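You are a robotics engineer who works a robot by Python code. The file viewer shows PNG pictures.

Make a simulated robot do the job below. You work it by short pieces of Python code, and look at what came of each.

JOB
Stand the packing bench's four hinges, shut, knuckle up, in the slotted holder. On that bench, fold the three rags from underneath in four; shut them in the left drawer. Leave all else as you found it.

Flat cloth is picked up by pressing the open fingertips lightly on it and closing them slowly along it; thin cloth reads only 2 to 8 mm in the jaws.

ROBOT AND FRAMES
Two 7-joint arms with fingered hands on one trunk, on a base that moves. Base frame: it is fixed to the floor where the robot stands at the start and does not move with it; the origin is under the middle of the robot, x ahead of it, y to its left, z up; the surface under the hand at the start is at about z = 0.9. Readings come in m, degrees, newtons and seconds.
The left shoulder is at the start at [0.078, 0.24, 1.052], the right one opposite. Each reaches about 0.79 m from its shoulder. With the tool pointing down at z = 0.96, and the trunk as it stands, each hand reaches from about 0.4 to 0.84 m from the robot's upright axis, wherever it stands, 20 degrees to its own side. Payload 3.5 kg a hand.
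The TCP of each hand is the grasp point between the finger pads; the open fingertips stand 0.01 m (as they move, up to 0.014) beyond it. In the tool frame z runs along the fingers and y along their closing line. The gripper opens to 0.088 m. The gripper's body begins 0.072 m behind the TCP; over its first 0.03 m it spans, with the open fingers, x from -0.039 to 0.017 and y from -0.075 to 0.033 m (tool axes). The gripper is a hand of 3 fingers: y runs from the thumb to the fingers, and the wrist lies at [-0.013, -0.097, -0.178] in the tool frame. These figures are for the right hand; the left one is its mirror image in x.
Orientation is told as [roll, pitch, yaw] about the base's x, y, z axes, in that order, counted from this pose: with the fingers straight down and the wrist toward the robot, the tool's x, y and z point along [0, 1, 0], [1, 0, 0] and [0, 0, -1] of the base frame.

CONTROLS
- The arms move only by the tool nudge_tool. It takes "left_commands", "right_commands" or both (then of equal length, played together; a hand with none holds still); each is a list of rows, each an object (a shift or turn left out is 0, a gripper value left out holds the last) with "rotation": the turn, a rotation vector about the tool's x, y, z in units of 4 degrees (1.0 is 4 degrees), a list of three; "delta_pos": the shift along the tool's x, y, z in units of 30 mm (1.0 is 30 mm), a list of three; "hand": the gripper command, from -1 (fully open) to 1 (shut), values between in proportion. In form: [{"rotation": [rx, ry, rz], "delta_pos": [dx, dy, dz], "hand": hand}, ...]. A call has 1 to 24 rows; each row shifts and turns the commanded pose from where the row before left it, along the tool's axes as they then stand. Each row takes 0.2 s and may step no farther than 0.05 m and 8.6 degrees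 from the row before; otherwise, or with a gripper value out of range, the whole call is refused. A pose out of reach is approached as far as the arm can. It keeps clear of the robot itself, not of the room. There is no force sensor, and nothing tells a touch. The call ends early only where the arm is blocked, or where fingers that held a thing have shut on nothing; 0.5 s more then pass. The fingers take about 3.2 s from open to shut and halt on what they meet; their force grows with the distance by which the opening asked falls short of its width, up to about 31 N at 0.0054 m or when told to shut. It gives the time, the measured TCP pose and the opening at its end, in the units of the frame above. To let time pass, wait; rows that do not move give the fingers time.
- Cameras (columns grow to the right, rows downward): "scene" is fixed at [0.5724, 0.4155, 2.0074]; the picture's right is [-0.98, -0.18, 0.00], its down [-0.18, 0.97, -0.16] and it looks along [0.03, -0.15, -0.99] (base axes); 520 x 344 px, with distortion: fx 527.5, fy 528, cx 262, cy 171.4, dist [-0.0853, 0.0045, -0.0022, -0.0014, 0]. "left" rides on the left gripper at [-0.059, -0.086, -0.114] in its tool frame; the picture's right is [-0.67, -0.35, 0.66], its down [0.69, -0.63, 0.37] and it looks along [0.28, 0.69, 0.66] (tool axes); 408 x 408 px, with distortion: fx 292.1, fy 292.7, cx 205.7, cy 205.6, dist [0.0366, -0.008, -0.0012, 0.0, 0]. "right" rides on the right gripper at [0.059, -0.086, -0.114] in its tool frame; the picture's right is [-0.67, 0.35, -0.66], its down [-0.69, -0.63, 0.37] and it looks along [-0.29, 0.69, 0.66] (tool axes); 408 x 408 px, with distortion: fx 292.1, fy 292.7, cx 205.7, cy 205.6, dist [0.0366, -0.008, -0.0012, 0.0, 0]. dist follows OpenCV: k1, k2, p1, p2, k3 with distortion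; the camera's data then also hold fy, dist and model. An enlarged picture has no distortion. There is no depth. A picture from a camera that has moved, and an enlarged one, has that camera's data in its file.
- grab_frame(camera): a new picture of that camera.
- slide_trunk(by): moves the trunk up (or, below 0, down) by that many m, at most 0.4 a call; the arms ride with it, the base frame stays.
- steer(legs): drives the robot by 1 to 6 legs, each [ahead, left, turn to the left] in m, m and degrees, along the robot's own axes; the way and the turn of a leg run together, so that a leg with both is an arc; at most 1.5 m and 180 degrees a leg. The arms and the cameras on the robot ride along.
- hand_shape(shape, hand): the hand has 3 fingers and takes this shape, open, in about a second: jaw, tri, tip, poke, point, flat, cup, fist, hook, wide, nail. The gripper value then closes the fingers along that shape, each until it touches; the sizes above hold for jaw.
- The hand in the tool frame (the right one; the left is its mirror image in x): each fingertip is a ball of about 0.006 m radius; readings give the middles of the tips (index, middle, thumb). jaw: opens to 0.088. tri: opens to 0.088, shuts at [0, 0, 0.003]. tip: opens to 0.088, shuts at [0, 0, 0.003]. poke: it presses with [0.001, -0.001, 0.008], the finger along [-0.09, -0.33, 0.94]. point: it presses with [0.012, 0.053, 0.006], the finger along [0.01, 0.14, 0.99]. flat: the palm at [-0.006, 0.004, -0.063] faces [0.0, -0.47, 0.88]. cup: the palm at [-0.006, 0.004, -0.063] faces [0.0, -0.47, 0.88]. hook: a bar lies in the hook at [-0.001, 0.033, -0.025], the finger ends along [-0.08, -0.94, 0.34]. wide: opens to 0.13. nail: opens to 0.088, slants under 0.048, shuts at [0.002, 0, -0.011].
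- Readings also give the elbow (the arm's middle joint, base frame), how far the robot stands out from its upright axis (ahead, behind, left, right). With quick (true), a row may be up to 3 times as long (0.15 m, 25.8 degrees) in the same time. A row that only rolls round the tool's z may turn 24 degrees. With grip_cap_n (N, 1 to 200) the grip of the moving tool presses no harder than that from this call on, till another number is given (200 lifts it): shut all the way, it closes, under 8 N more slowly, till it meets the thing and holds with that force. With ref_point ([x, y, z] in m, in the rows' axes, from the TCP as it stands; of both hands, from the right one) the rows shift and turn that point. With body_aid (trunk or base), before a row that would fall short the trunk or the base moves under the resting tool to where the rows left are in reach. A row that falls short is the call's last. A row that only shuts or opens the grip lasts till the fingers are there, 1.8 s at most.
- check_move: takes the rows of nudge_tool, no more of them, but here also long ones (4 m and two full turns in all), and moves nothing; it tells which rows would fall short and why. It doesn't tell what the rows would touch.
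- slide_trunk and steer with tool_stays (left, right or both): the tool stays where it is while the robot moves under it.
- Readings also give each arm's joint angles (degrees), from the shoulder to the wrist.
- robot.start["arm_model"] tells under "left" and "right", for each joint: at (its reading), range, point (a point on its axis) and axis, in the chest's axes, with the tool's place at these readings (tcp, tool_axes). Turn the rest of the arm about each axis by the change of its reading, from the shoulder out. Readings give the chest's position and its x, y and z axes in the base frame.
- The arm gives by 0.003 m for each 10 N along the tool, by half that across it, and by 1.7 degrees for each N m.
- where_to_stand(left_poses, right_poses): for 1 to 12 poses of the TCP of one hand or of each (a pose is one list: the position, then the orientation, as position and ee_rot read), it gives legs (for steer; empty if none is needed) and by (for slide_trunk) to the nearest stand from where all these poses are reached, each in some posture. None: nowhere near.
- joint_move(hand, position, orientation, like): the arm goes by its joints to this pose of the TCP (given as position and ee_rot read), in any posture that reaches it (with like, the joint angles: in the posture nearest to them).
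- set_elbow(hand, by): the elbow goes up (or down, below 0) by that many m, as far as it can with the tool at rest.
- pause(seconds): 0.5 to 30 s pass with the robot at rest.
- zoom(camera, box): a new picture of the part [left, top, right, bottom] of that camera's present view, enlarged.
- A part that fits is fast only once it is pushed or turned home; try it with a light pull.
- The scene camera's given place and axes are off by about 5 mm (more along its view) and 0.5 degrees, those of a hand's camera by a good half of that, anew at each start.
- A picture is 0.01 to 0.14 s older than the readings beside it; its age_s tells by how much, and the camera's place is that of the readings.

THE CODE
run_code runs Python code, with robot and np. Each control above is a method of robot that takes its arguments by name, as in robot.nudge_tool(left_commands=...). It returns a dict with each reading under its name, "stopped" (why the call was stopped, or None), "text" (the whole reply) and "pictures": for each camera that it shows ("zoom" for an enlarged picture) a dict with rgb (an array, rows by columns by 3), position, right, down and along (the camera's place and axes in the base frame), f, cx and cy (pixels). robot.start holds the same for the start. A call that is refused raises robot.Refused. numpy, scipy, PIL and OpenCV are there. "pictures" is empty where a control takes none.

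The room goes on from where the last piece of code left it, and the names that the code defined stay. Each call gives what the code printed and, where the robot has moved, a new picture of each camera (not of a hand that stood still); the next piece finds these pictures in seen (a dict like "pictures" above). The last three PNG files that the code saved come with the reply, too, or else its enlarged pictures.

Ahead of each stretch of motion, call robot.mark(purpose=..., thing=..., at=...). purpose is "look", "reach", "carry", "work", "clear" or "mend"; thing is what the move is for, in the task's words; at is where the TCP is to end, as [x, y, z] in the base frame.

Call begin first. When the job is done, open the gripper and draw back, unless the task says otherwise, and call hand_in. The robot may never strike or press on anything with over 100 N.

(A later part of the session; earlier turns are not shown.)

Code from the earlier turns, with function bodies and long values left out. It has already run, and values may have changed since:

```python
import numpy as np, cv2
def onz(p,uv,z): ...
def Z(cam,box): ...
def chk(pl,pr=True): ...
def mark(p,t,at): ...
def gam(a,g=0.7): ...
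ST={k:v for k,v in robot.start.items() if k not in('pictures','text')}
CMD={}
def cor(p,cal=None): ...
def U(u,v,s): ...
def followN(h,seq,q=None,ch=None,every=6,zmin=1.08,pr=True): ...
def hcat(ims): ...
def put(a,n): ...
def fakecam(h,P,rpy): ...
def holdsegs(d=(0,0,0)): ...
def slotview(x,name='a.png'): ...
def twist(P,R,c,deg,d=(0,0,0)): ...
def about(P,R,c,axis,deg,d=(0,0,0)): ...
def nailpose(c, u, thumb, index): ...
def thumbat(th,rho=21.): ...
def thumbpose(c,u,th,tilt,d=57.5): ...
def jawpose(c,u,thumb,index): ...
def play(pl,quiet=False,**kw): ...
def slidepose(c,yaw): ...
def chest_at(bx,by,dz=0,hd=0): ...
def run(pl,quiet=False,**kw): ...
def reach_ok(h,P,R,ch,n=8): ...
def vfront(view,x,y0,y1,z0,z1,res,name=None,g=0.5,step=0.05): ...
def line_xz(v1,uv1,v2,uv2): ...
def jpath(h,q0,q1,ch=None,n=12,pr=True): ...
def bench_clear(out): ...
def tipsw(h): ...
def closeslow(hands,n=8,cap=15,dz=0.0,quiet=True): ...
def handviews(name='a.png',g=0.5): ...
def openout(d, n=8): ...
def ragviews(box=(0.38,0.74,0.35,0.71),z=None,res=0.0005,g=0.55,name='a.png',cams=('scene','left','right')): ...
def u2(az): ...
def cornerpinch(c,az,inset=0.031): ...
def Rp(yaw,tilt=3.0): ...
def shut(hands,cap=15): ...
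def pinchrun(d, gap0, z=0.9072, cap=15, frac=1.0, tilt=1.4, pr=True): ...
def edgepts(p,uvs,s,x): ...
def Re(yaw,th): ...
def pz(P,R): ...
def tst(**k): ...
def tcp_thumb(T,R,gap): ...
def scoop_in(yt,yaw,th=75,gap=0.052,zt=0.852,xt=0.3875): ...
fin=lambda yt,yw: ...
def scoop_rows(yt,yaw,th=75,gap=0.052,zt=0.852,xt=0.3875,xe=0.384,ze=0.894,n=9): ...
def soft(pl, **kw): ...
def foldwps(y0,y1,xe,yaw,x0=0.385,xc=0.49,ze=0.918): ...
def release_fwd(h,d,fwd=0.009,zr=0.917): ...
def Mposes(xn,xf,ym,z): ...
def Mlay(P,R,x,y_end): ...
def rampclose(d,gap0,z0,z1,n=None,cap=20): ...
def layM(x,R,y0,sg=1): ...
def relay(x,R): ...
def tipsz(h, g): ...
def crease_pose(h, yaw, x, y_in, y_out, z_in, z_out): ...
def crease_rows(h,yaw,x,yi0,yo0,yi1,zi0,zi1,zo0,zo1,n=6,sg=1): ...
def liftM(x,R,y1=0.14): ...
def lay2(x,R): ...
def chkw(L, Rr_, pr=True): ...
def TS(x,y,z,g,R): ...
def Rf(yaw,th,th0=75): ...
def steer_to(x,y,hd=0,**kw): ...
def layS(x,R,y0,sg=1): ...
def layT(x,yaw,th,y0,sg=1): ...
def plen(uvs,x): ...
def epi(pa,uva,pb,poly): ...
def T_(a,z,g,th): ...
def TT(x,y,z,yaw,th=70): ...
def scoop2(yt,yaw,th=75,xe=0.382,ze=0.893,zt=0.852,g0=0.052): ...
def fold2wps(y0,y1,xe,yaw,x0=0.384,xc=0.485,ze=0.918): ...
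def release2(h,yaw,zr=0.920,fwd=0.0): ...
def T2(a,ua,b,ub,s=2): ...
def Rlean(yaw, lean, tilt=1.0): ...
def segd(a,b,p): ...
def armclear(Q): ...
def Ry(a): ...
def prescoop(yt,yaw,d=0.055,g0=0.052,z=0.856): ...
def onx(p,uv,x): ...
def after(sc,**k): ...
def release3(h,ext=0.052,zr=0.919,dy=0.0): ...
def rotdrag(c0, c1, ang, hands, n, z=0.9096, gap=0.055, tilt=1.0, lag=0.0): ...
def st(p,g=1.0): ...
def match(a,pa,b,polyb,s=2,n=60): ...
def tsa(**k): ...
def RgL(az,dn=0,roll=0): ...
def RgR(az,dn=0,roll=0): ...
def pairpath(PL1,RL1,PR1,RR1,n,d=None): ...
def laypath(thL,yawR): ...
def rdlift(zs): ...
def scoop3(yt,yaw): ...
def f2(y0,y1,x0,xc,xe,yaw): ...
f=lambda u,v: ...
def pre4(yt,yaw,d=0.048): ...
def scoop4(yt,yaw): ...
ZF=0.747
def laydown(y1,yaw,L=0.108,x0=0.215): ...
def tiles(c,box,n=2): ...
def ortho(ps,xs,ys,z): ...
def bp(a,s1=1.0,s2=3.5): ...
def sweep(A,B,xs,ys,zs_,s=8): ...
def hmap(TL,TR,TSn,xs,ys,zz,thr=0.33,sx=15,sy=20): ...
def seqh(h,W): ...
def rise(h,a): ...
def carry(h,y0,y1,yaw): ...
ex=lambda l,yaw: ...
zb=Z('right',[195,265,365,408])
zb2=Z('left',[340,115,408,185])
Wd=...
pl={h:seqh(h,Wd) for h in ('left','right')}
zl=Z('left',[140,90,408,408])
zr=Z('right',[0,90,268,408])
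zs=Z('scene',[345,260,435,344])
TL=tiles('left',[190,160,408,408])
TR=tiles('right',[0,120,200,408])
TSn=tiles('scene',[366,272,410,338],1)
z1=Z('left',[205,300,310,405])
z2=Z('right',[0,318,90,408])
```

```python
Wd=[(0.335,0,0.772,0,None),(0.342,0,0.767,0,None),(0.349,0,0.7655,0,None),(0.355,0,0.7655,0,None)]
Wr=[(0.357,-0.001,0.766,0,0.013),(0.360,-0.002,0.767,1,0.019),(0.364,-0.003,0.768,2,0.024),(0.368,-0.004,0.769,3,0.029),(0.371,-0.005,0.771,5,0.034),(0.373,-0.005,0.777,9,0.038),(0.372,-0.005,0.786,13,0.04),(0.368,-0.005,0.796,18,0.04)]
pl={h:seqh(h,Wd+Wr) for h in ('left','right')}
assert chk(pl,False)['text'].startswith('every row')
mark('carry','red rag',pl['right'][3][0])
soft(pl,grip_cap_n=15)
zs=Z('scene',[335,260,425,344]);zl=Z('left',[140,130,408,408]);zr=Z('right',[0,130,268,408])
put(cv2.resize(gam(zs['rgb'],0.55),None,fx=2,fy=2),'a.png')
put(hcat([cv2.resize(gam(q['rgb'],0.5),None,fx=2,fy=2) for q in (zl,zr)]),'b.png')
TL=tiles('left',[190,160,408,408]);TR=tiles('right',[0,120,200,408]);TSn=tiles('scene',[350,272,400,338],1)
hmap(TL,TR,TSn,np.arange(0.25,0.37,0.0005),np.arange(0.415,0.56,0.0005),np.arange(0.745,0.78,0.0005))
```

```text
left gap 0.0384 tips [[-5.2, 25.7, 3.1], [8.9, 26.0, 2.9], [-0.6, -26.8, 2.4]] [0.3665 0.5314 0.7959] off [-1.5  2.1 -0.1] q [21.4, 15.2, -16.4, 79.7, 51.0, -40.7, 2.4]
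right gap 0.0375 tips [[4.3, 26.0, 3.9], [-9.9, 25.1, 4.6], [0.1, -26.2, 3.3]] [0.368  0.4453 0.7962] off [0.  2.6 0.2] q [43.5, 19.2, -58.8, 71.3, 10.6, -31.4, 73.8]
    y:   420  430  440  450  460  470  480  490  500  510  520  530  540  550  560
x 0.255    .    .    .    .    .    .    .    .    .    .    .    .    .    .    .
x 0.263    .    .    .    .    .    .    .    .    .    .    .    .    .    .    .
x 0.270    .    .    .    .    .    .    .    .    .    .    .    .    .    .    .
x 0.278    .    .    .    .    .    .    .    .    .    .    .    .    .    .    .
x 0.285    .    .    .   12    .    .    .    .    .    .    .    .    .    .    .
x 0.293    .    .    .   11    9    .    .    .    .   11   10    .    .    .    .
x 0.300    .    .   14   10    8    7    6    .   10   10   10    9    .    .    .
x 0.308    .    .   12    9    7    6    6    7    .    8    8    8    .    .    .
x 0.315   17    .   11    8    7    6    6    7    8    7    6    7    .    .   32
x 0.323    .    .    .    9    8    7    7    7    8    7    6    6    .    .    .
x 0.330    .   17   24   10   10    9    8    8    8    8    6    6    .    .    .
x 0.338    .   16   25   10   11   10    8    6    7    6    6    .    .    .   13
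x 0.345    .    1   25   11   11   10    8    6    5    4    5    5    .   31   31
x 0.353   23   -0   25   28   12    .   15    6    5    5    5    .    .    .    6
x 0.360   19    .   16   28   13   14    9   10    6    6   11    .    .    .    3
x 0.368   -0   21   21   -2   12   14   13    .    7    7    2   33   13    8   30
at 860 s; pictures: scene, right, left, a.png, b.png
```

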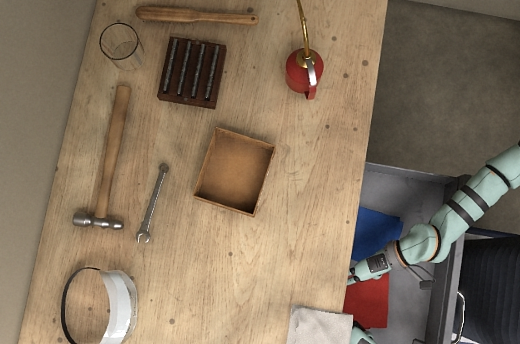

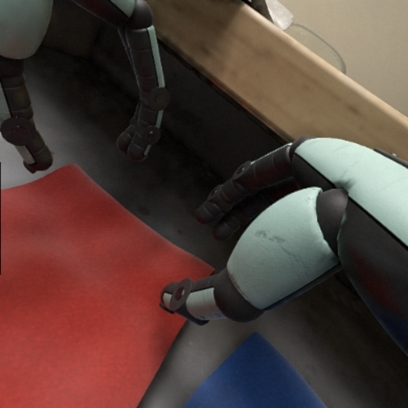

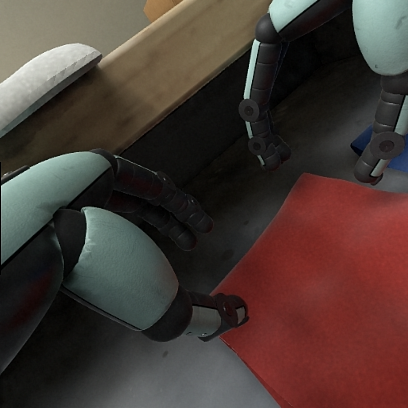

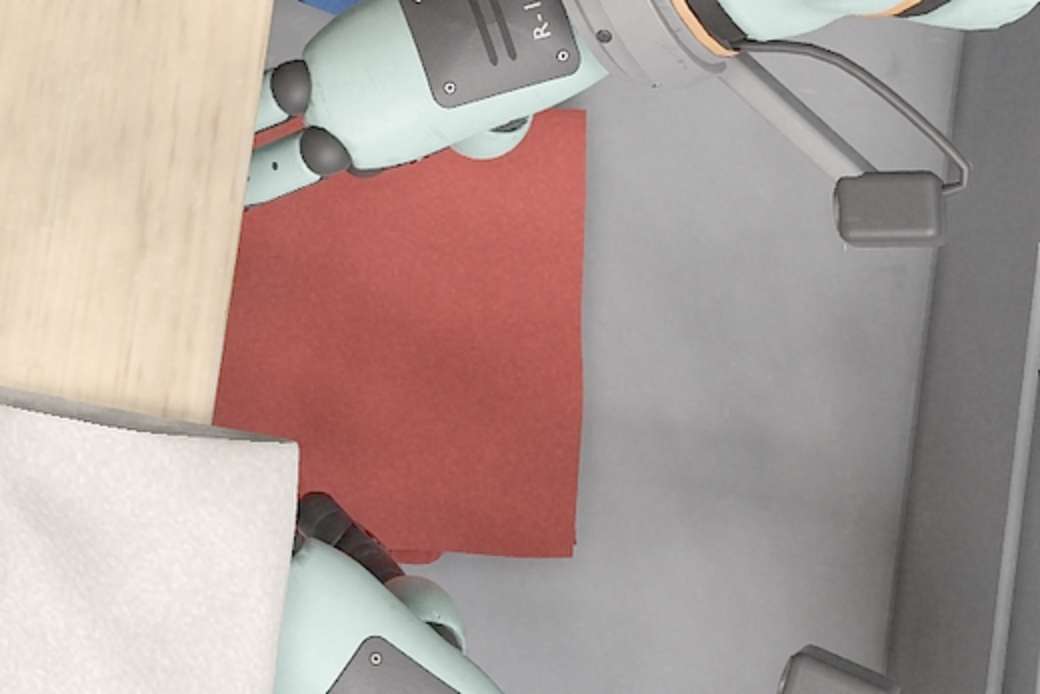

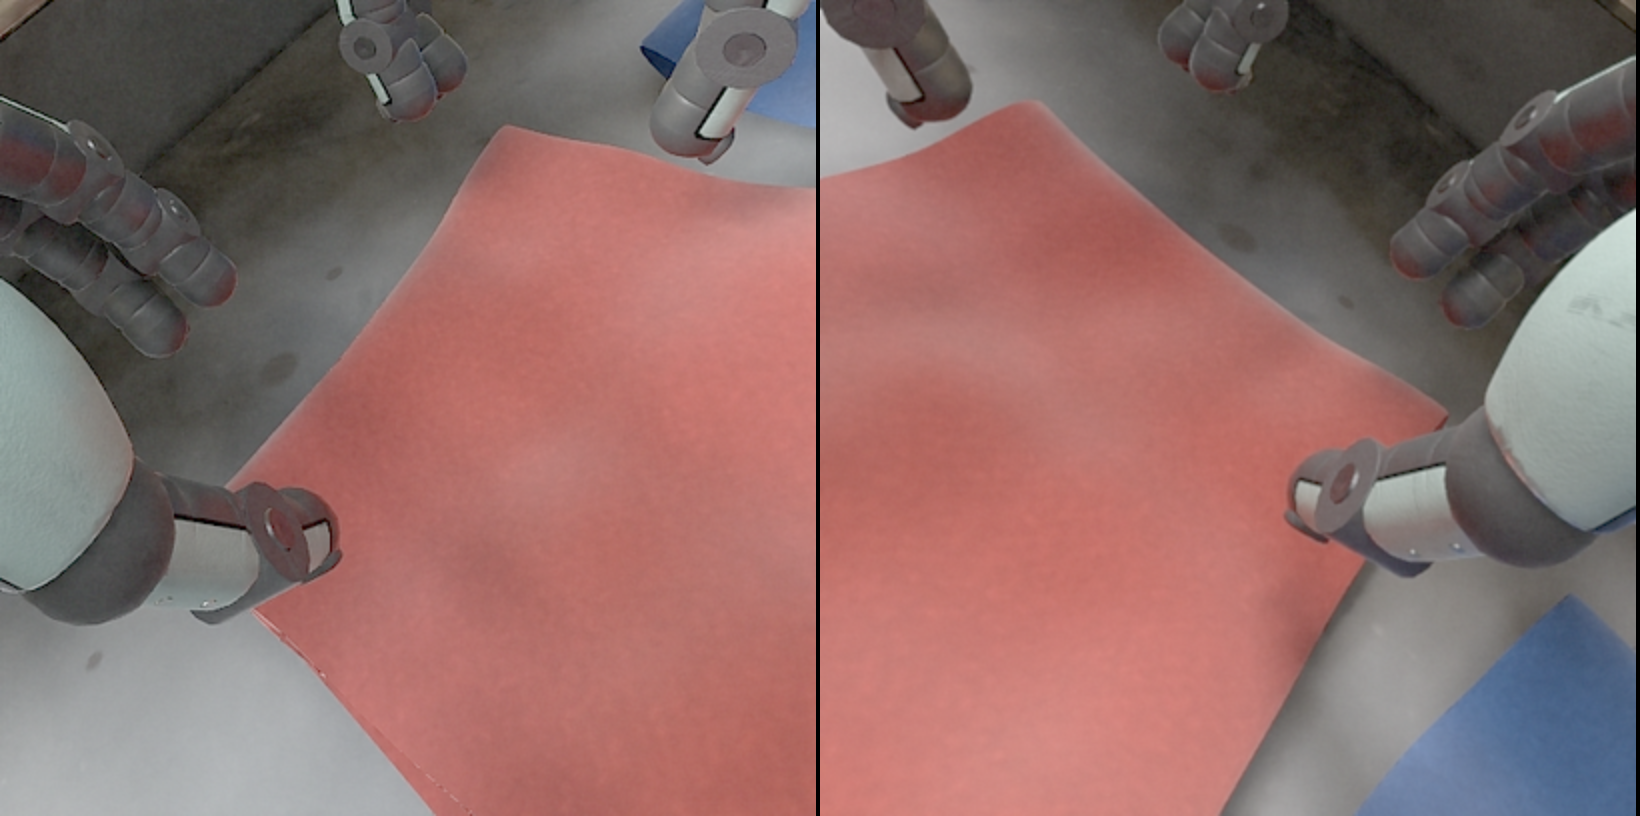

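```python
for u in [(586,110),(573,557),(440,558),(415,564)]: print(onz(cor(zs),U(*u,2),0.753).round(4))
print(T2(zl,(505,127),zr,(1447-820,413)),onz(cor(zr),U(1028-820,100,2),0.757))
print('white',onz(cor(zs),U(298,442,2),0.905))
z1=Z('scene',[350,305,400,340]);put(cv2.resize(gam(z1['rgb'],0.5),None,fx=2,fy=2),'a.png')
z2=Z('left',[0,20,130,150]);z3=Z('right',[215,0,315,70])
put(hcat([cv2.resize(gam(q['rgb'],0.7),None,fx=2,fy=2) for q in (z2,z3)]),'b.png')
```

```text
[0.2761 0.4145 0.753 ]
[0.2626 0.5401 0.753 ]
[0.3002 0.547  0.753 ]
[0.307  0.5499 0.753 ]
(array([0.4017, 0.4346, 0.7712]), 0.7) [0.39492106 0.56226904 0.757     ]
white [0.37295435 0.50930764 0.905     ]
at 860 s; pictures: a.png, b.png
```

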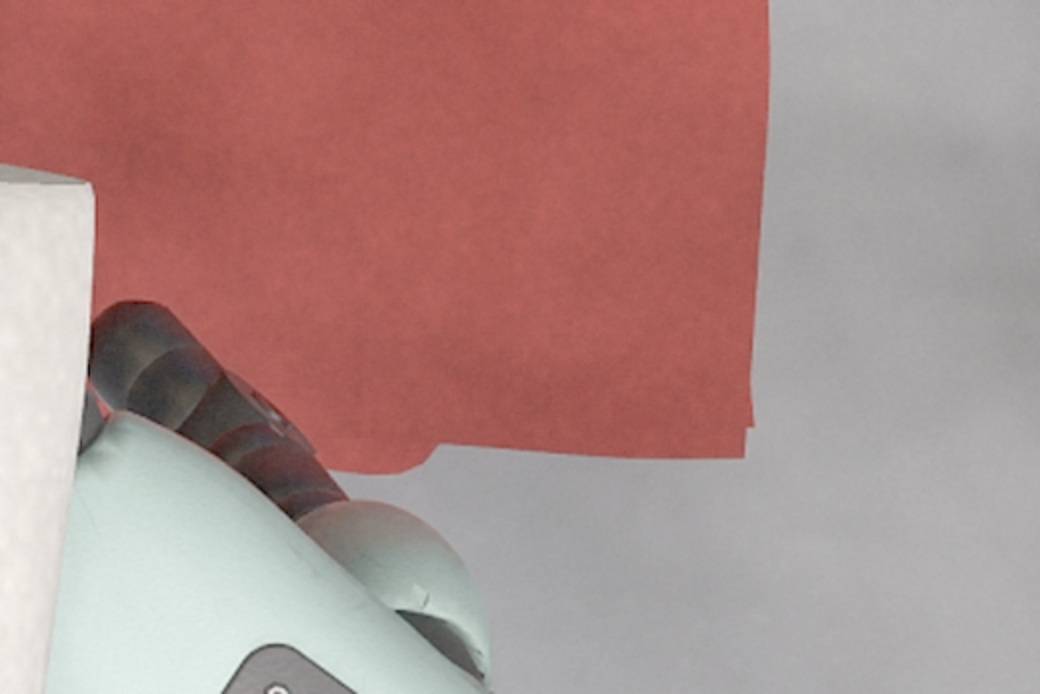

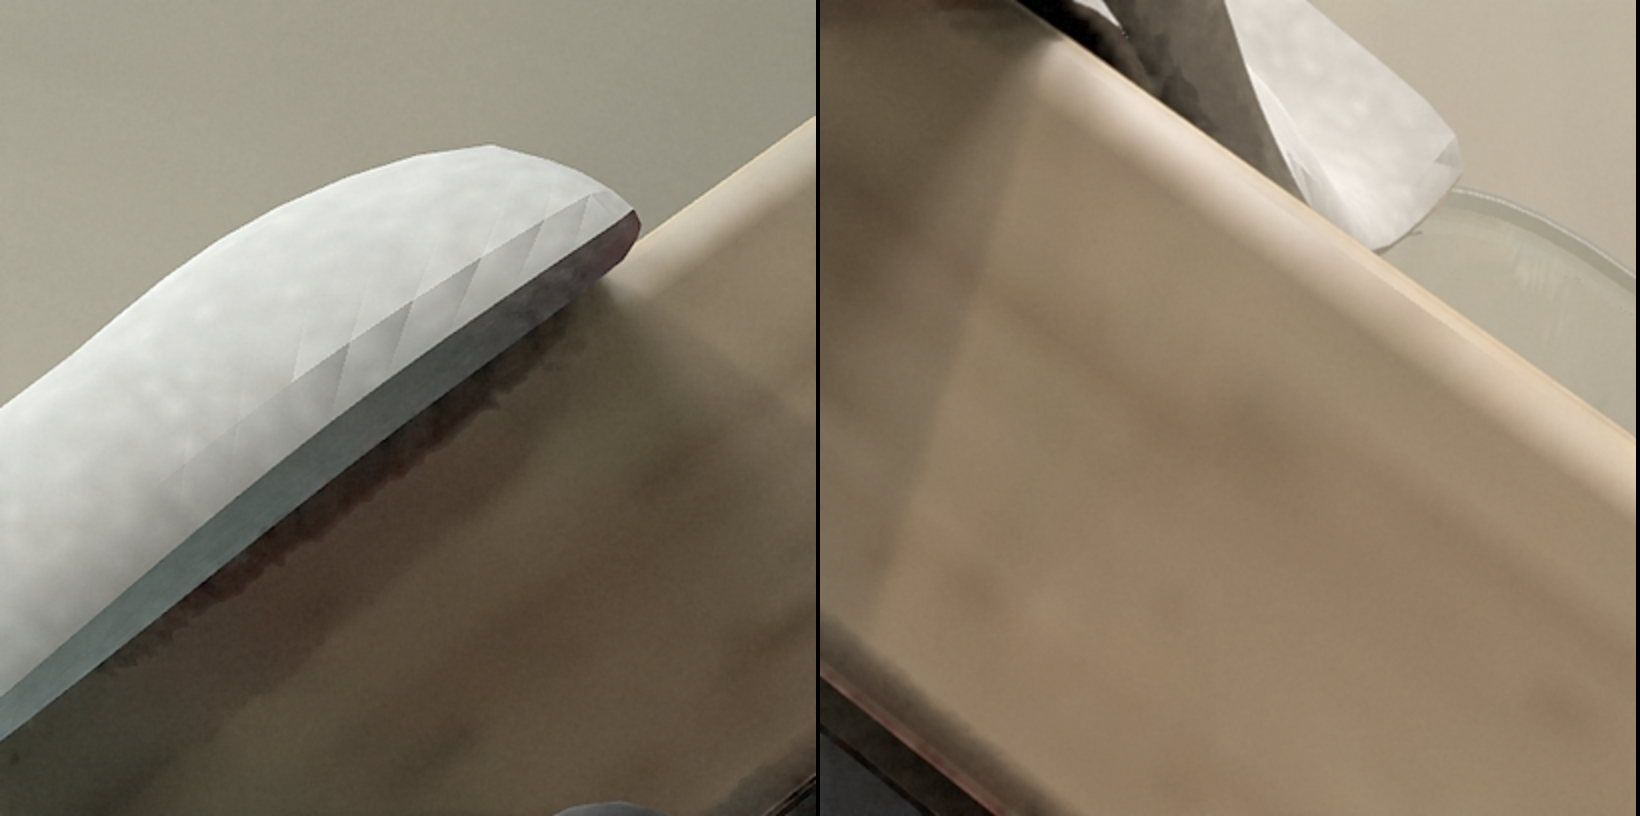

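```python
ytl,ytr=0.623,0.523;sy=0.107
aL,aR=pre4(ytl-sy,-28,0.072),pre4(ytr-sy,28,0.072)
print(aL[0],aR[0],tipsw('left'))
pl=tsa(left=rise('left',aL),right=rise('right',aR),v=0.03,blend=0.02,lock=True)
print([np.round(s[0],3).tolist() for s in pl['left']])
mark('reach','white rag',aR[0]+[0,sy,0])
run(pl,grip_cap_n=200)
b=ST['robot x, y, heading']
steer_to(b[0],b[1]+sy+0.003,b[2])
```

```text
[0.33979991 0.54083088 0.90019567] [0.33979991 0.39116912 0.90019567] [[0.38802828 0.51799973 0.80325569]
 [0.39380436 0.53046132 0.80004856]
 [0.34298129 0.5380361  0.78462204]]
8 every row is in reach
[[0.355, 0.53, 0.803], [0.334, 0.531, 0.817], [0.318, 0.532, 0.835], [0.309, 0.534, 0.857], [0.308, 0.536, 0.877], [0.314, 0.539, 0.893], [0.33, 0.54, 0.899], [0.34, 0.541, 0.9]]
t 861.9 stopped: None base [-0.189, 0.4138, -0.3] trunk [-0.291, 0.164]
  left [0.3387, 0.5427, 0.9007] [-0.2, -50.1, -27.8] gap 0.0511 jaw q [9.3, 21.8, -19.7, 100.7, 42.5, -12.2, -13.9] elb [-0.097, 0.757, 0.933] | off mm [-1.1  1.9  0.5] deg 0.2
  right [0.3392, 0.393, 0.9007] [0.0, -49.8, 27.9] gap 0.0517 jaw q [22.6, 24.3, -43.3, 97.7, -37.1, -25.9, 80.2] elb [-0.029, 0.08, 0.952] | off mm [-0.6  1.8  0.5] deg 0.2
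t 863.7 stopped: None base [-0.1864, 0.5243, 0.5] trunk [-0.29, 0.164]
  left [0.3373, 0.6523, 0.9003] [-0.3, -50.0, -27.6] gap 0.0511 jaw q [9.3, 21.8, -19.7, 100.7, 42.5, -12.2, -13.9] elb [-0.099, 0.866, 0.933] | off mm [0. 0. 0.] deg 0.0
  right [0.3379, 0.5026, 0.9001] [0.0, -49.8, 28.0] gap 0.0517 jaw q [22.5, 24.2, -43.3, 97.7, -37.2, -25.8, 80.2] elb [-0.03, 0.189, 0.952] | off mm [0. 0. 0.] deg 0.0
at 864 s; pictures: scene, right, left
```

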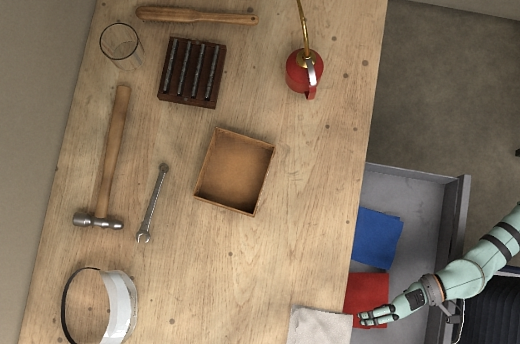

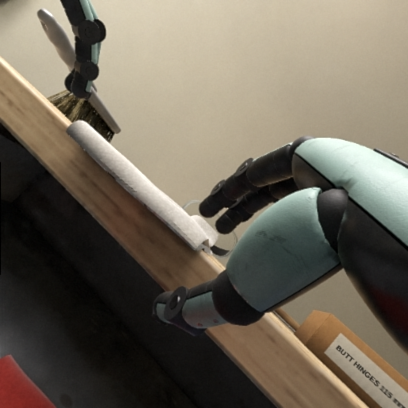

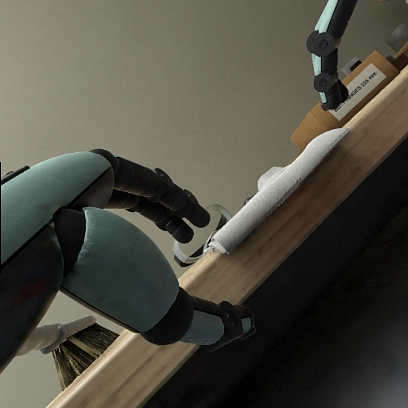

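```python
zl=Z('left',[180,100,370,290]);zr=Z('right',[48,90,238,280])
put(hcat([cv2.resize(gam(q['rgb'],0.8),None,fx=2,fy=2) for q in (zl,zr)]),'a.png')
zs=Z('scene',[280,264,400,344]);put(cv2.resize(gam(zs['rgb'],0.9),None,fx=2,fy=2),'b.png')
```

```text
at 864 s; pictures: a.png, b.png
```

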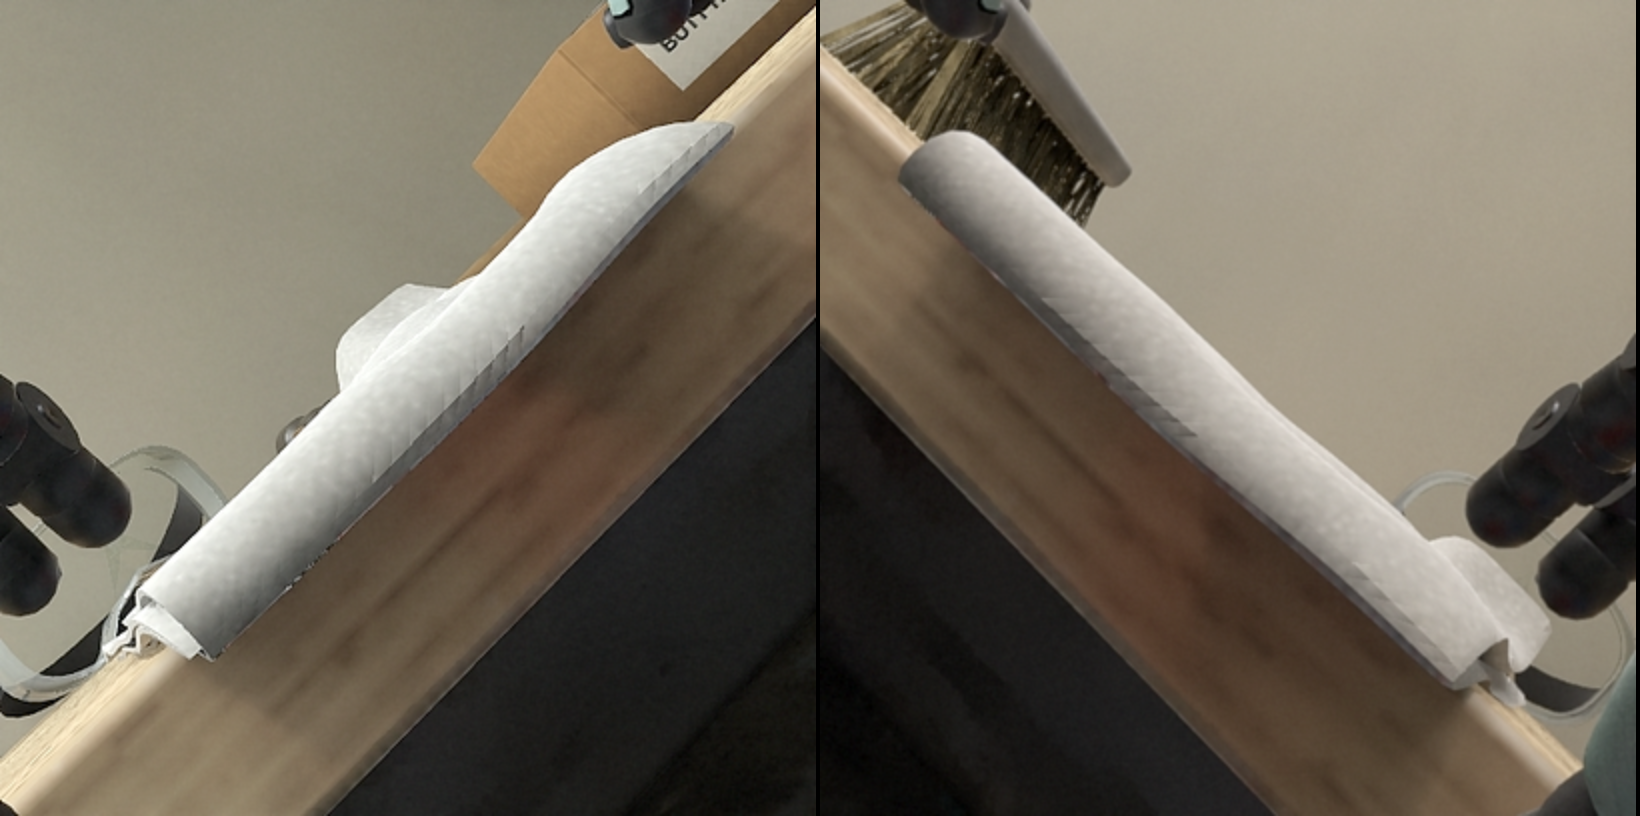

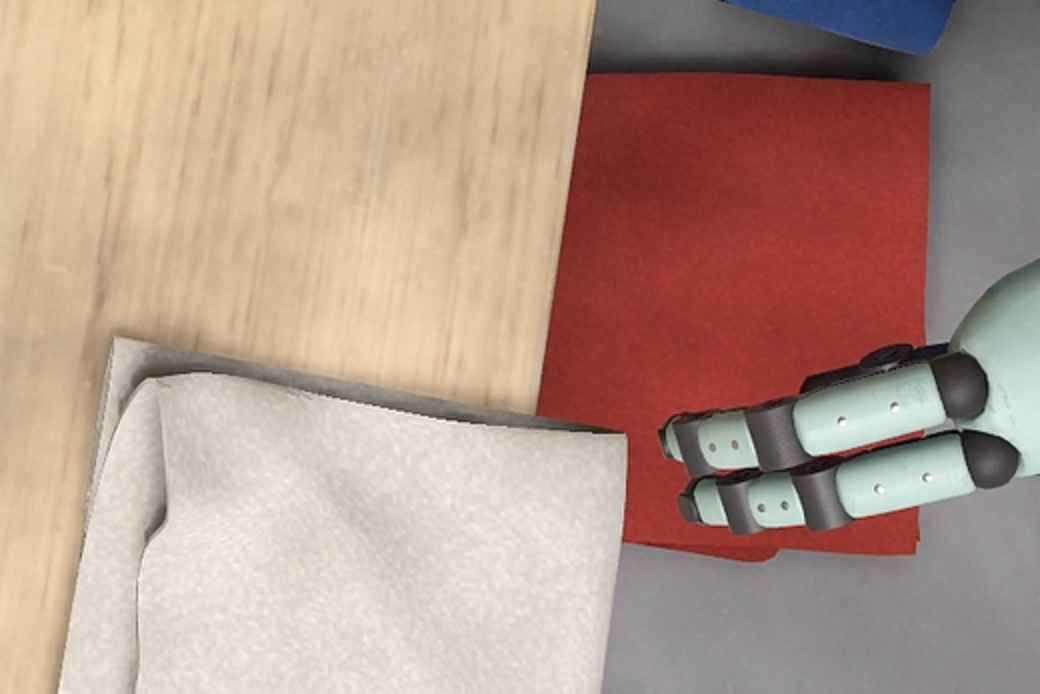

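```python
print(T2(zl,(213,658),zr,(900-820,180)),T2(zl,(143,595),zr,(945-820,133)))
print(T2(zl,(733,127),zr,(1458-820,684)),T2(zs,(626,434),zr,(1460-820,682)))
for x in (0.374,): print(onx(cor(zr),U(1505-820,640,2),0.385),onx(cor(zl),U(175,618,2),x))
ytl,ytr=0.622,0.524
sc={'left':[pre4(ytl,-28,0.05)]+scoop4(ytl,-28),'right':[pre4(ytr,28,0.05)]+scoop4(ytr,28)}
yc=0.637;dy=yc-(ytl+ytr)/2
cl=carry('left',sc['left'][-1][0][1],sc['left'][-1][0][1]+dy,-28);cr=carry('right',sc['right'][-1][0][1],sc['right'][-1][0][1]+dy,28)
ll=laydown(cl[-1][0][1],-28);lr=laydown(cr[-1][0][1],28)
for h,s in (('left',[sc['left'][-1]]+cl+ll[::3]+ex(ll,-28)),('right',[sc['right'][-1]]+cr+lr[::3]+ex(lr,28))):
    print(h);followN(h,[(a[0],a[1]) for a in s],every=1)
full={'left':[sc['left'][-1]]+cl+ll+ex(ll,-28),'right':[sc['right'][-1]]+cr+lr+ex(lr,28)}
print(chk(full,False)['text'].split('\nleft fingertips')[0])
```

```text
(array([0.3734, 0.636 , 0.8946]), 0.7) (array([0.3742, 0.6371, 0.9071]), 0.8)
(array([0.3747, 0.5087, 0.8984]), 1.0) (array([0.3722, 0.5092, 0.8999]), 0.8)
[0.385      0.50918692 0.90918877] [0.374      0.63598409 0.90205147]
left
    0 [ 20.  18. -21.  90.  38. -12. -10.] err 0.0 elb [-0.05  0.84  0.94] wr [0.22 0.72 0.95]
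    1 [ 19.  15. -15. 100.  38. -35.   4.] err 0.0 elb [-0.05  0.83  0.94] wr [0.21 0.72 1.01]
    2 [ 26.  17. -11. 111.  49. -72.  30.] err 0.0 elb [-0.01  0.83  0.96] wr [0.21 0.73 1.1 ]
    3 [ 27.  23. -11. 119.  63. -92.  49.] err 0.0 elb [-0.    0.86  0.97] wr [0.19 0.74 1.14]
    4 [ 18.  31. -12. 125.  72. -94.  55.] err 0.0 elb [-0.05  0.91  0.97] wr [0.15 0.77 1.12]
    5 [  9.  33. -14. 123.  67. -82.  46.] err 0.0 elb [-0.1   0.92  0.96] wr [0.13 0.79 1.06]
    6 [  9.  36. -17. 120.  64. -75.  44.] err 0.0 elb [-0.1   0.93  0.97] wr [0.14 0.79 1.03]
    7 [ 12.  36. -22. 110.  62. -66.  38.] err 0.0 elb [-0.09  0.93  0.97] wr [0.16 0.79 1.  ]
    8 [ 20.  34. -28.  92.  63. -54.  28.] err 0.0 elb [-0.05  0.91  0.97] wr [0.21 0.79 0.95]
    9 [ 27.  33. -33.  78.  68. -46.  20.] err 0.0 elb [-0.01  0.9   0.98] wr [0.24 0.79 0.92]
    10 [ 34.  31. -37.  67.  73. -37.  10.] err 0.0 elb [0.02 0.89 1.  ] wr [0.28 0.79 0.92]
right
    0 [ 32.  20. -45.  86. -39. -25.  86.] err 0.0 elb [0.02 0.22 0.97] wr [0.22 0.42 0.95]
    1 [ 42.  30. -54.  97. -10. -41.  85.] err 0.0 elb [0.06 0.18 1.01] wr [0.21 0.42 1.01]
    2 [ 56.  39. -59. 107.  29. -59.  87.] err 0.0 elb [0.1  0.16 1.09] wr [0.21 0.42 1.1 ]
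    3 [ 60.  39. -58. 113.  49. -73.  92.] err 0.0 elb [0.11 0.16 1.1 ] wr [0.19 0.44 1.14]
    4 [ 57.  33. -62. 116.  52. -81. 101.] err 0.0 elb [0.11 0.19 1.08] wr [0.15 0.47 1.12]
    5 [ 54.  30. -70. 112.  43. -75. 105.] err 0.0 elb [0.1  0.2  1.05] wr [0.13 0.49 1.06]
    6 [ 55.  30. -74. 109.  39. -70. 107.] err 0.0 elb [0.1  0.2  1.06] wr [0.14 0.49 1.03]
    7 [ 58.  29. -80.  99.  35. -59. 106.] err 0.0 elb [0.11 0.21 1.06] wr [0.16 0.49 1.  ]
    8 [ 61.  24. -86.  81.  32. -42. 101.] err 0.0 elb [0.12 0.24 1.07] wr [0.21 0.49 0.95]
    9 [ 65.  18. -92.  66.  32. -29. 100.] err 0.0 elb [0.12 0.27 1.07] wr [0.24 0.49 0.92]
    10 [ 68.  13. -96.  52.  29. -19. 100.] err 0.0 elb [0.13 0.3  1.08] wr [0.28 0.49 0.92]
every row is in reach
at 864 s; pictures: scene
```

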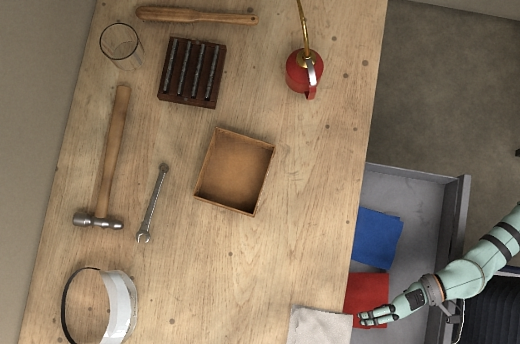

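```python
ytl,ytr=0.621,0.523
sc={'left':[pre4(ytl,-28,0.052)]+scoop4(ytl,-28),'right':[pre4(ytr,28,0.052)]+scoop4(ytr,28)}
assert chk(sc,False)['text'].startswith('every row')
mark('reach','white rag',sc['left'][-1][0])
soft(sc,grip_cap_n=15)
z1=Z('right',[20,60,260,300]);z2=Z('left',[160,70,400,310]);z3=Z('scene',[280,274,390,344])
put(hcat([cv2.resize(gam(q['rgb'],0.75),None,fx=2,fy=2) for q in (z2,z1)]),'a.png')
put(cv2.resize(gam(z3['rgb'],0.9),None,fx=2,fy=2),'b.png')
```

```text
left gap 0.0048 tips [[-5.9, 6.0, 2.4], [9.8, 7.1, 2.5], [-0.7, -8.0, 2.8]] [0.3874 0.6182 0.9101] off [ 0.1 -1.1  0.3] q [18.6, 16.0, -19.5, 91.0, 40.4, -13.5, -13.3]
right gap 0.0032 tips [[6.1, 5.7, 2.9], [-9.2, 5.2, 2.4], [1.6, -8.0, 1.9]] [0.3873 0.5244 0.911 ] off [ 0.  -0.3  1.2] q [30.9, 19.6, -42.5, 87.0, -35.9, -23.3, 80.0]
at 867 s; pictures: scene, right, left, a.png, b.png
```

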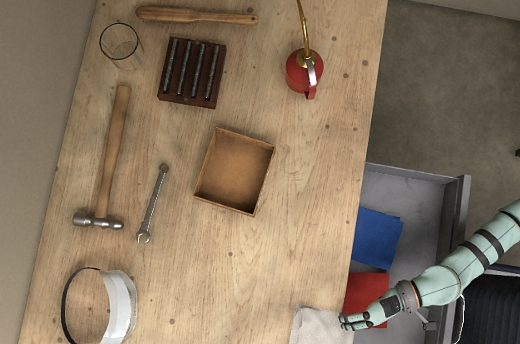

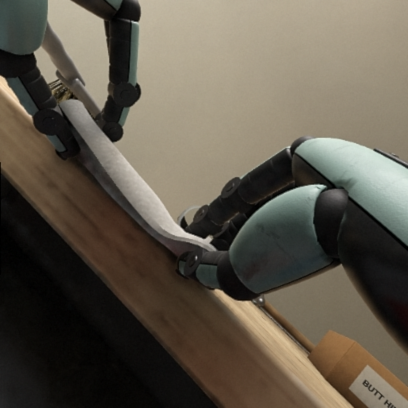

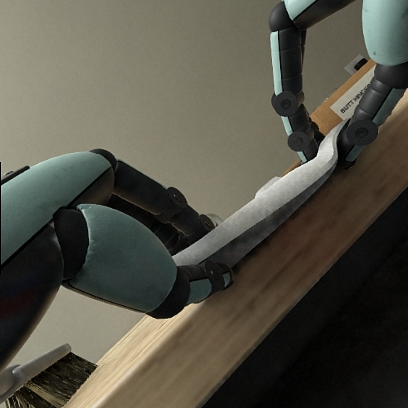

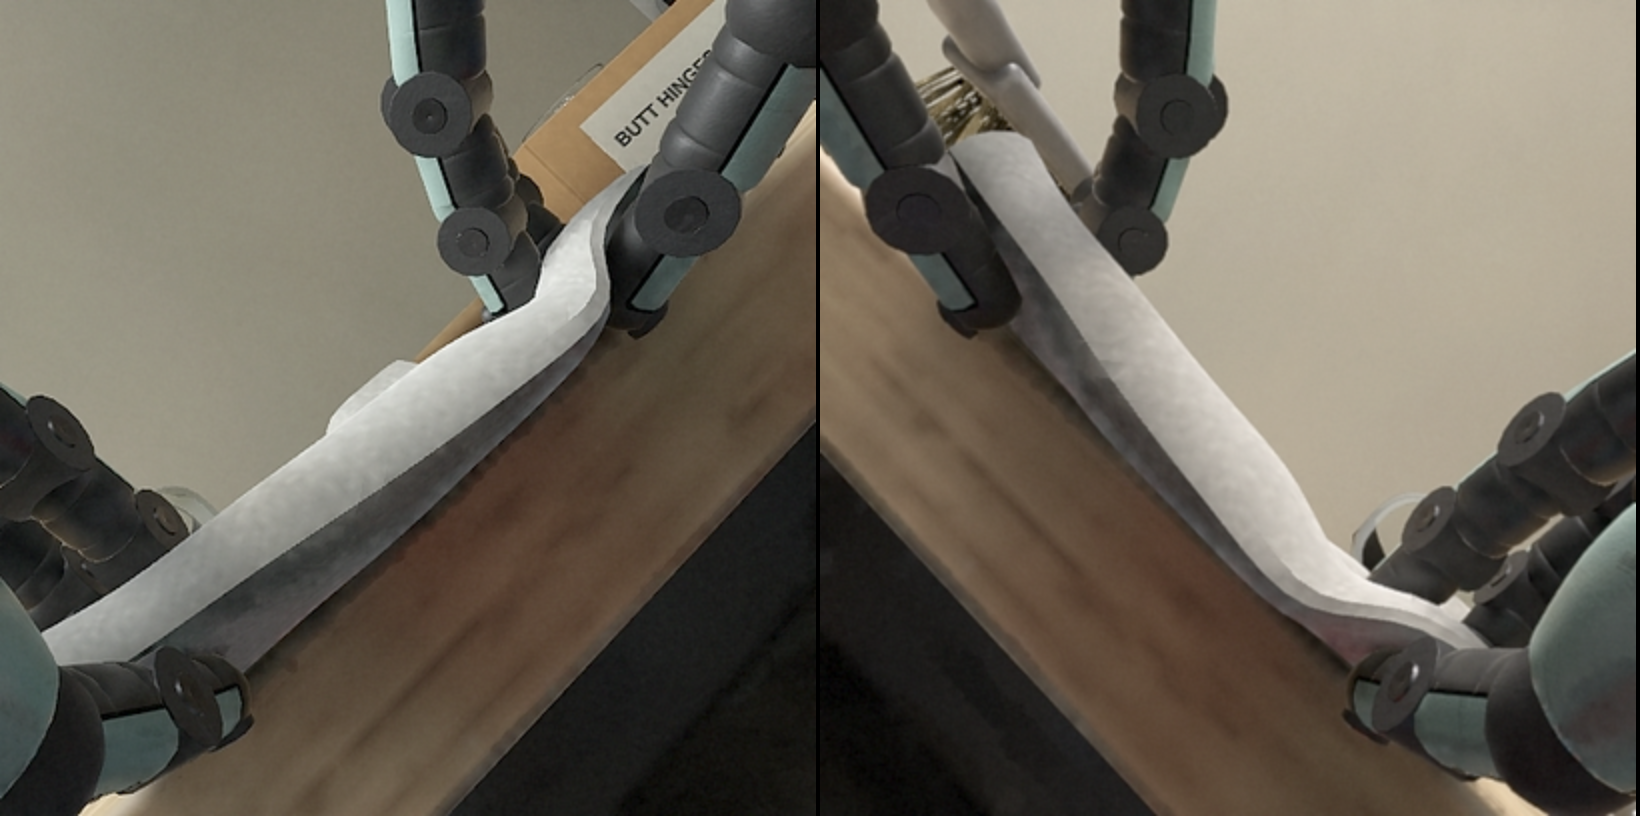

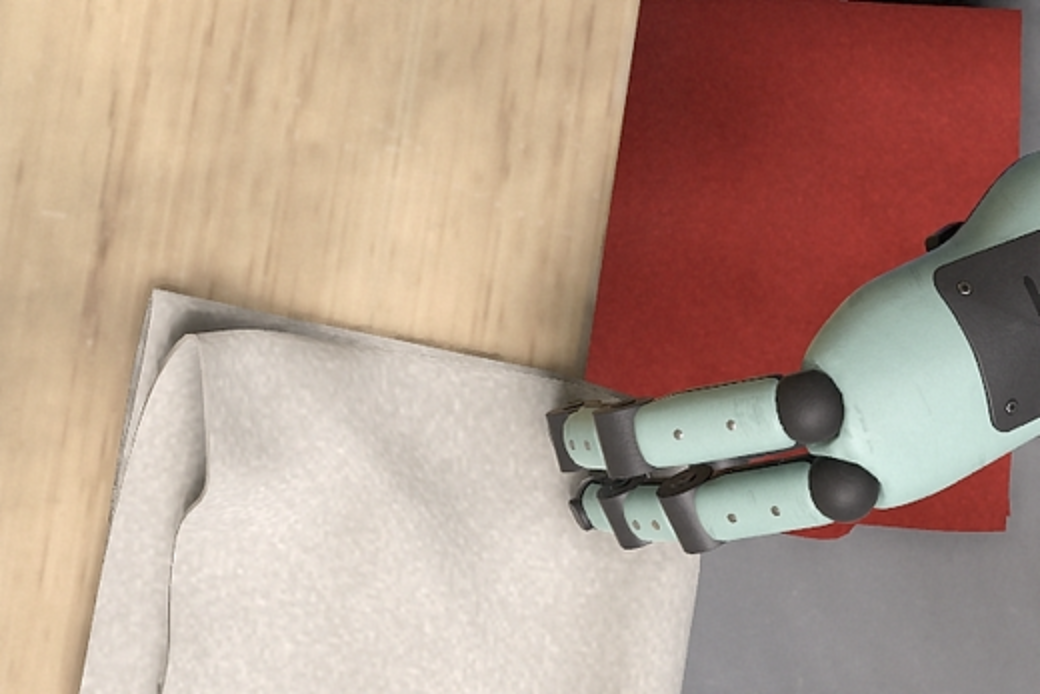

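```python
yc=0.638;dy=yc-(ytl+ytr)/2
cl=carry('left',CMD['left'][0][1],CMD['left'][0][1]+dy+0.001,-28);cr=carry('right',CMD['right'][0][1],CMD['right'][0][1]+dy-0.001,28)
pl=tsa(left=cl,right=cr,v=0.028,w=6,lock=True)
mark('carry','white rag',[0.35,cr[-1][0][1],0.767])
soft(pl,grip_cap_n=15)
zl=Z('left',[160,90,400,390]);zr=Z('right',[10,80,260,380])
put(hcat([cv2.resize(gam(q['rgb'],0.75),None,fx=2,fy=2) for q in (zl,zr)]),'a.png')
```

```text
13 every row is in reach
left gap 0.003 tips [[-4.7, 6.5, 3.8], [8.9, 5.3, 2.1], [-0.7, -8.0, 2.8]] [0.211  0.6854 0.8997] off [-1.  -0.9 -0.3] q [6.3, 21.3, -6.0, 124.1, 67.9, -93.8, 40.6]
right gap 0.0025 tips [[2.4, 5.9, 5.0], [-7.7, 4.1, 2.7], [0.9, -7.2, 1.1]] [0.2115 0.5903 0.9005] off [-0.5  0.6  0.5] q [43.2, 24.7, -59.1, 112.9, 42.4, -81.2, 94.3]
at 872 s; pictures: scene, right, left, a.png
```

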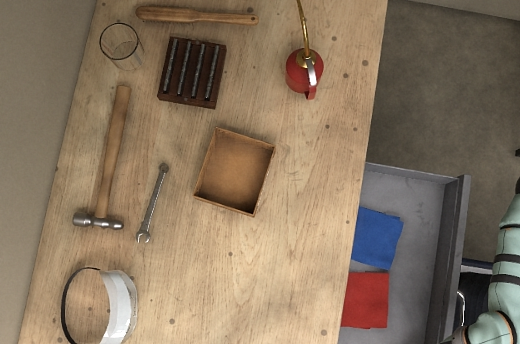

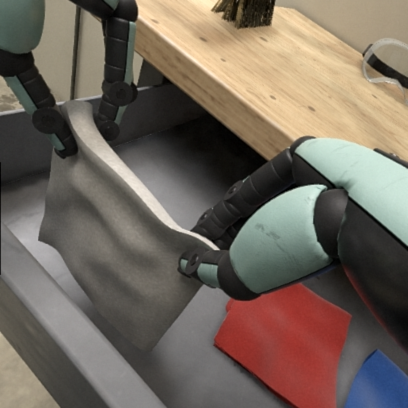

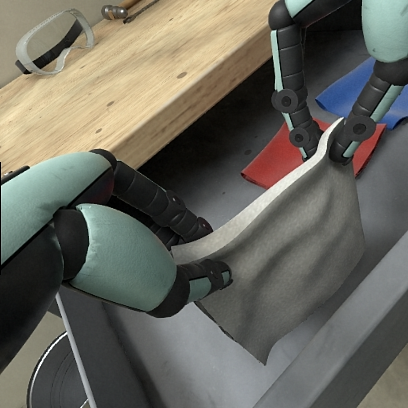

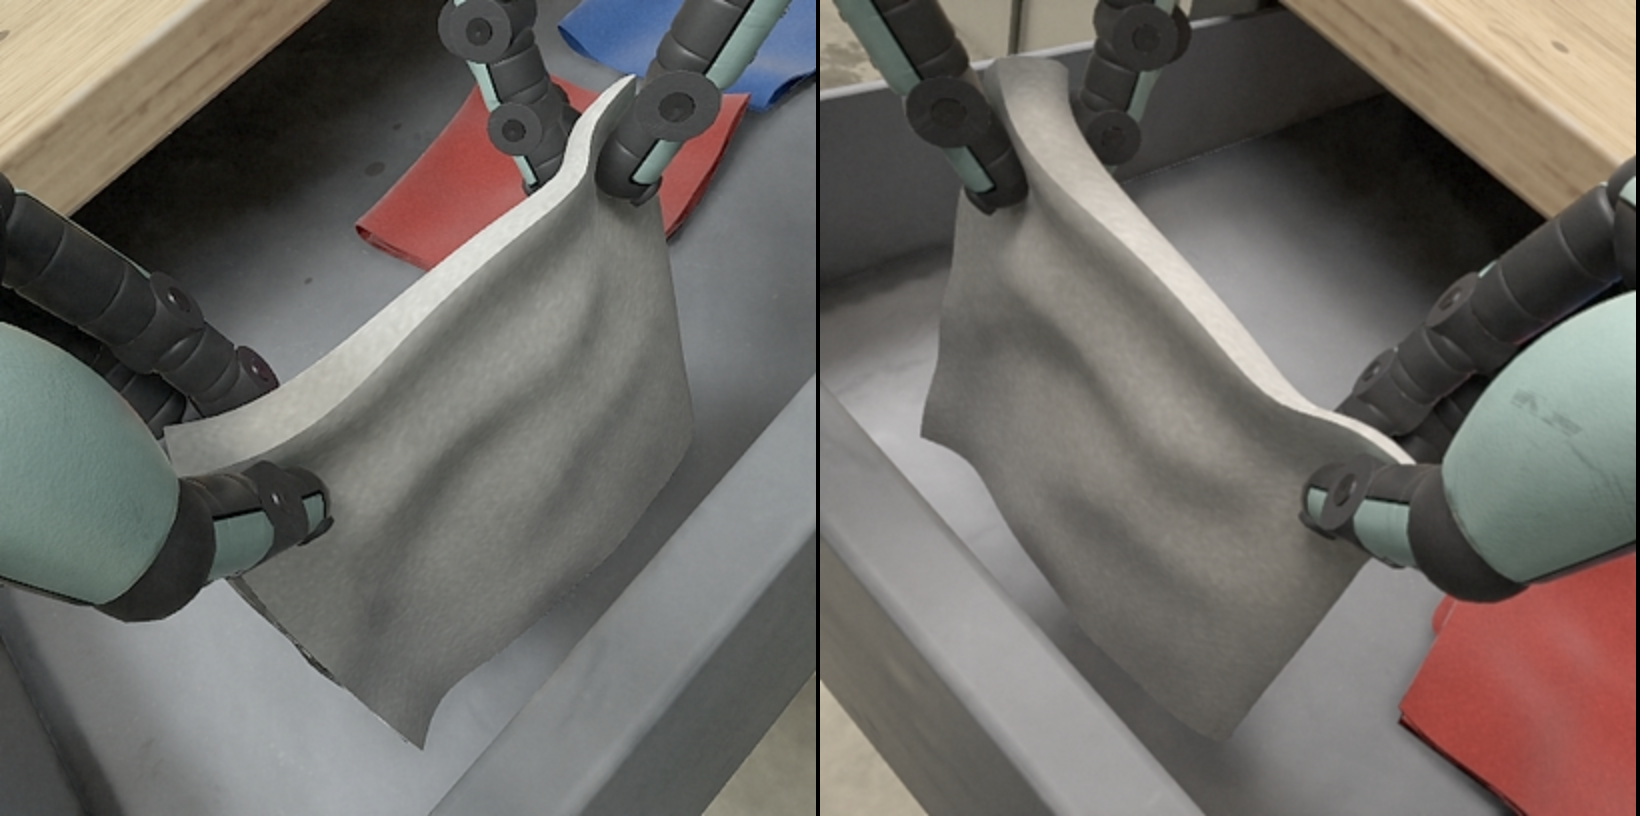

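```python
print(T2(zl,(423,749),zr,(921-820,433)))
print(T2(zl,(694,440),zr,(1222-820,741)))
print(T2(zl,(165,427),zr,(1065-820,62)))
print('left wall top',[onz(cor(zr),U(*u,2),0.83).round(3) for u in [(5,95),(440,20)]],'floor',[onz(cor(zr),U(*u,2),ZF).round(3) for u in [(310,185),(560,97)]])
zb=Z('right',[205,275,365,408]);zb2=Z('left',[230,110,400,200])
put(hcat([cv2.resize(gam(q['rgb'],0.5),None,fx=2,fy=2) for q in (zb,zb2)]),'a.png')
```

```text
(array([0.1944, 0.6992, 0.793 ]), 0.6)
(array([0.2026, 0.576 , 0.7776]), 2.2)
(array([0.2226, 0.6938, 0.9163]), 0.8)
left wall top [array([0.229, 0.802, 0.83 ]), array([0.428, 0.797, 0.83 ])] floor [array([0.365, 0.796, 0.747]), array([0.587, 0.796, 0.747])]
at 873 s; pictures: a.png
```

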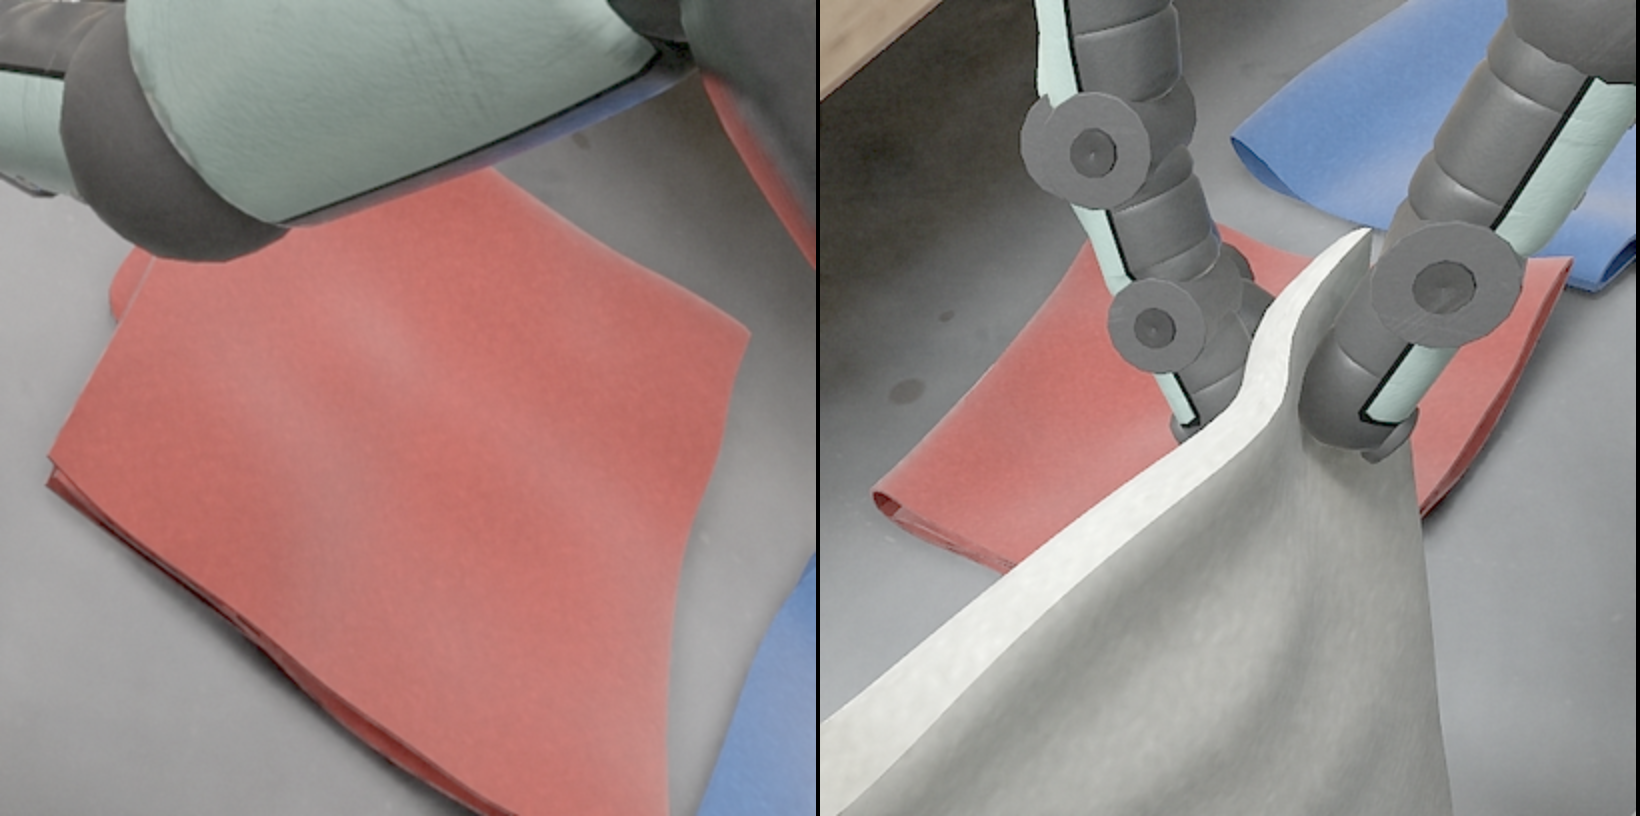

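```python
Wd=[(0.212,0,0.889,0,None),(0.217,0,0.876,0,None),(0.227,0,0.863,0,None),(0.241,0,0.850,0,None),(0.257,0,0.837,0,None),(0.274,0,0.823,0,None),(0.291,0,0.809,0,None),(0.308,0,0.796,0,None),(0.322,0,0.786,0,None),(0.331,0,0.780,0,None)]
pl={h:seqh(h,Wd) for h in ('left','right')}
assert chk(pl,False)['text'].startswith('every row')
mark('carry','white rag',[0.355,CMD['right'][0][1],0.766])
soft(pl,grip_cap_n=15)
zl=Z('left',[140,90,408,408]);zr=Z('right',[0,90,268,408])
put(hcat([cv2.resize(gam(q['rgb'],0.7),None,fx=2,fy=2) for q in (zl,zr)]),'a.png')
```

```text
left gap 0.0025 tips [[-4.7, 6.5, 3.8], [9.7, 4.6, 2.5], [-0.7, -8.0, 2.8]] [0.3308 0.6857 0.7799] off [-0.2 -0.6 -0.1] q [21.3, 15.0, -6.8, 80.0, 61.6, -67.3, 10.2]
right gap 0.0025 tips [[2.4, 5.9, 5.0], [-7.7, 4.1, 2.7], [0.9, -7.2, 1.1]] [0.3305 0.5906 0.7805] off [-0.5  0.9  0.5] q [51.0, 16.5, -65.7, 67.8, 40.3, -40.8, 70.6]
at 875 s; pictures: scene, right, left, a.png
```

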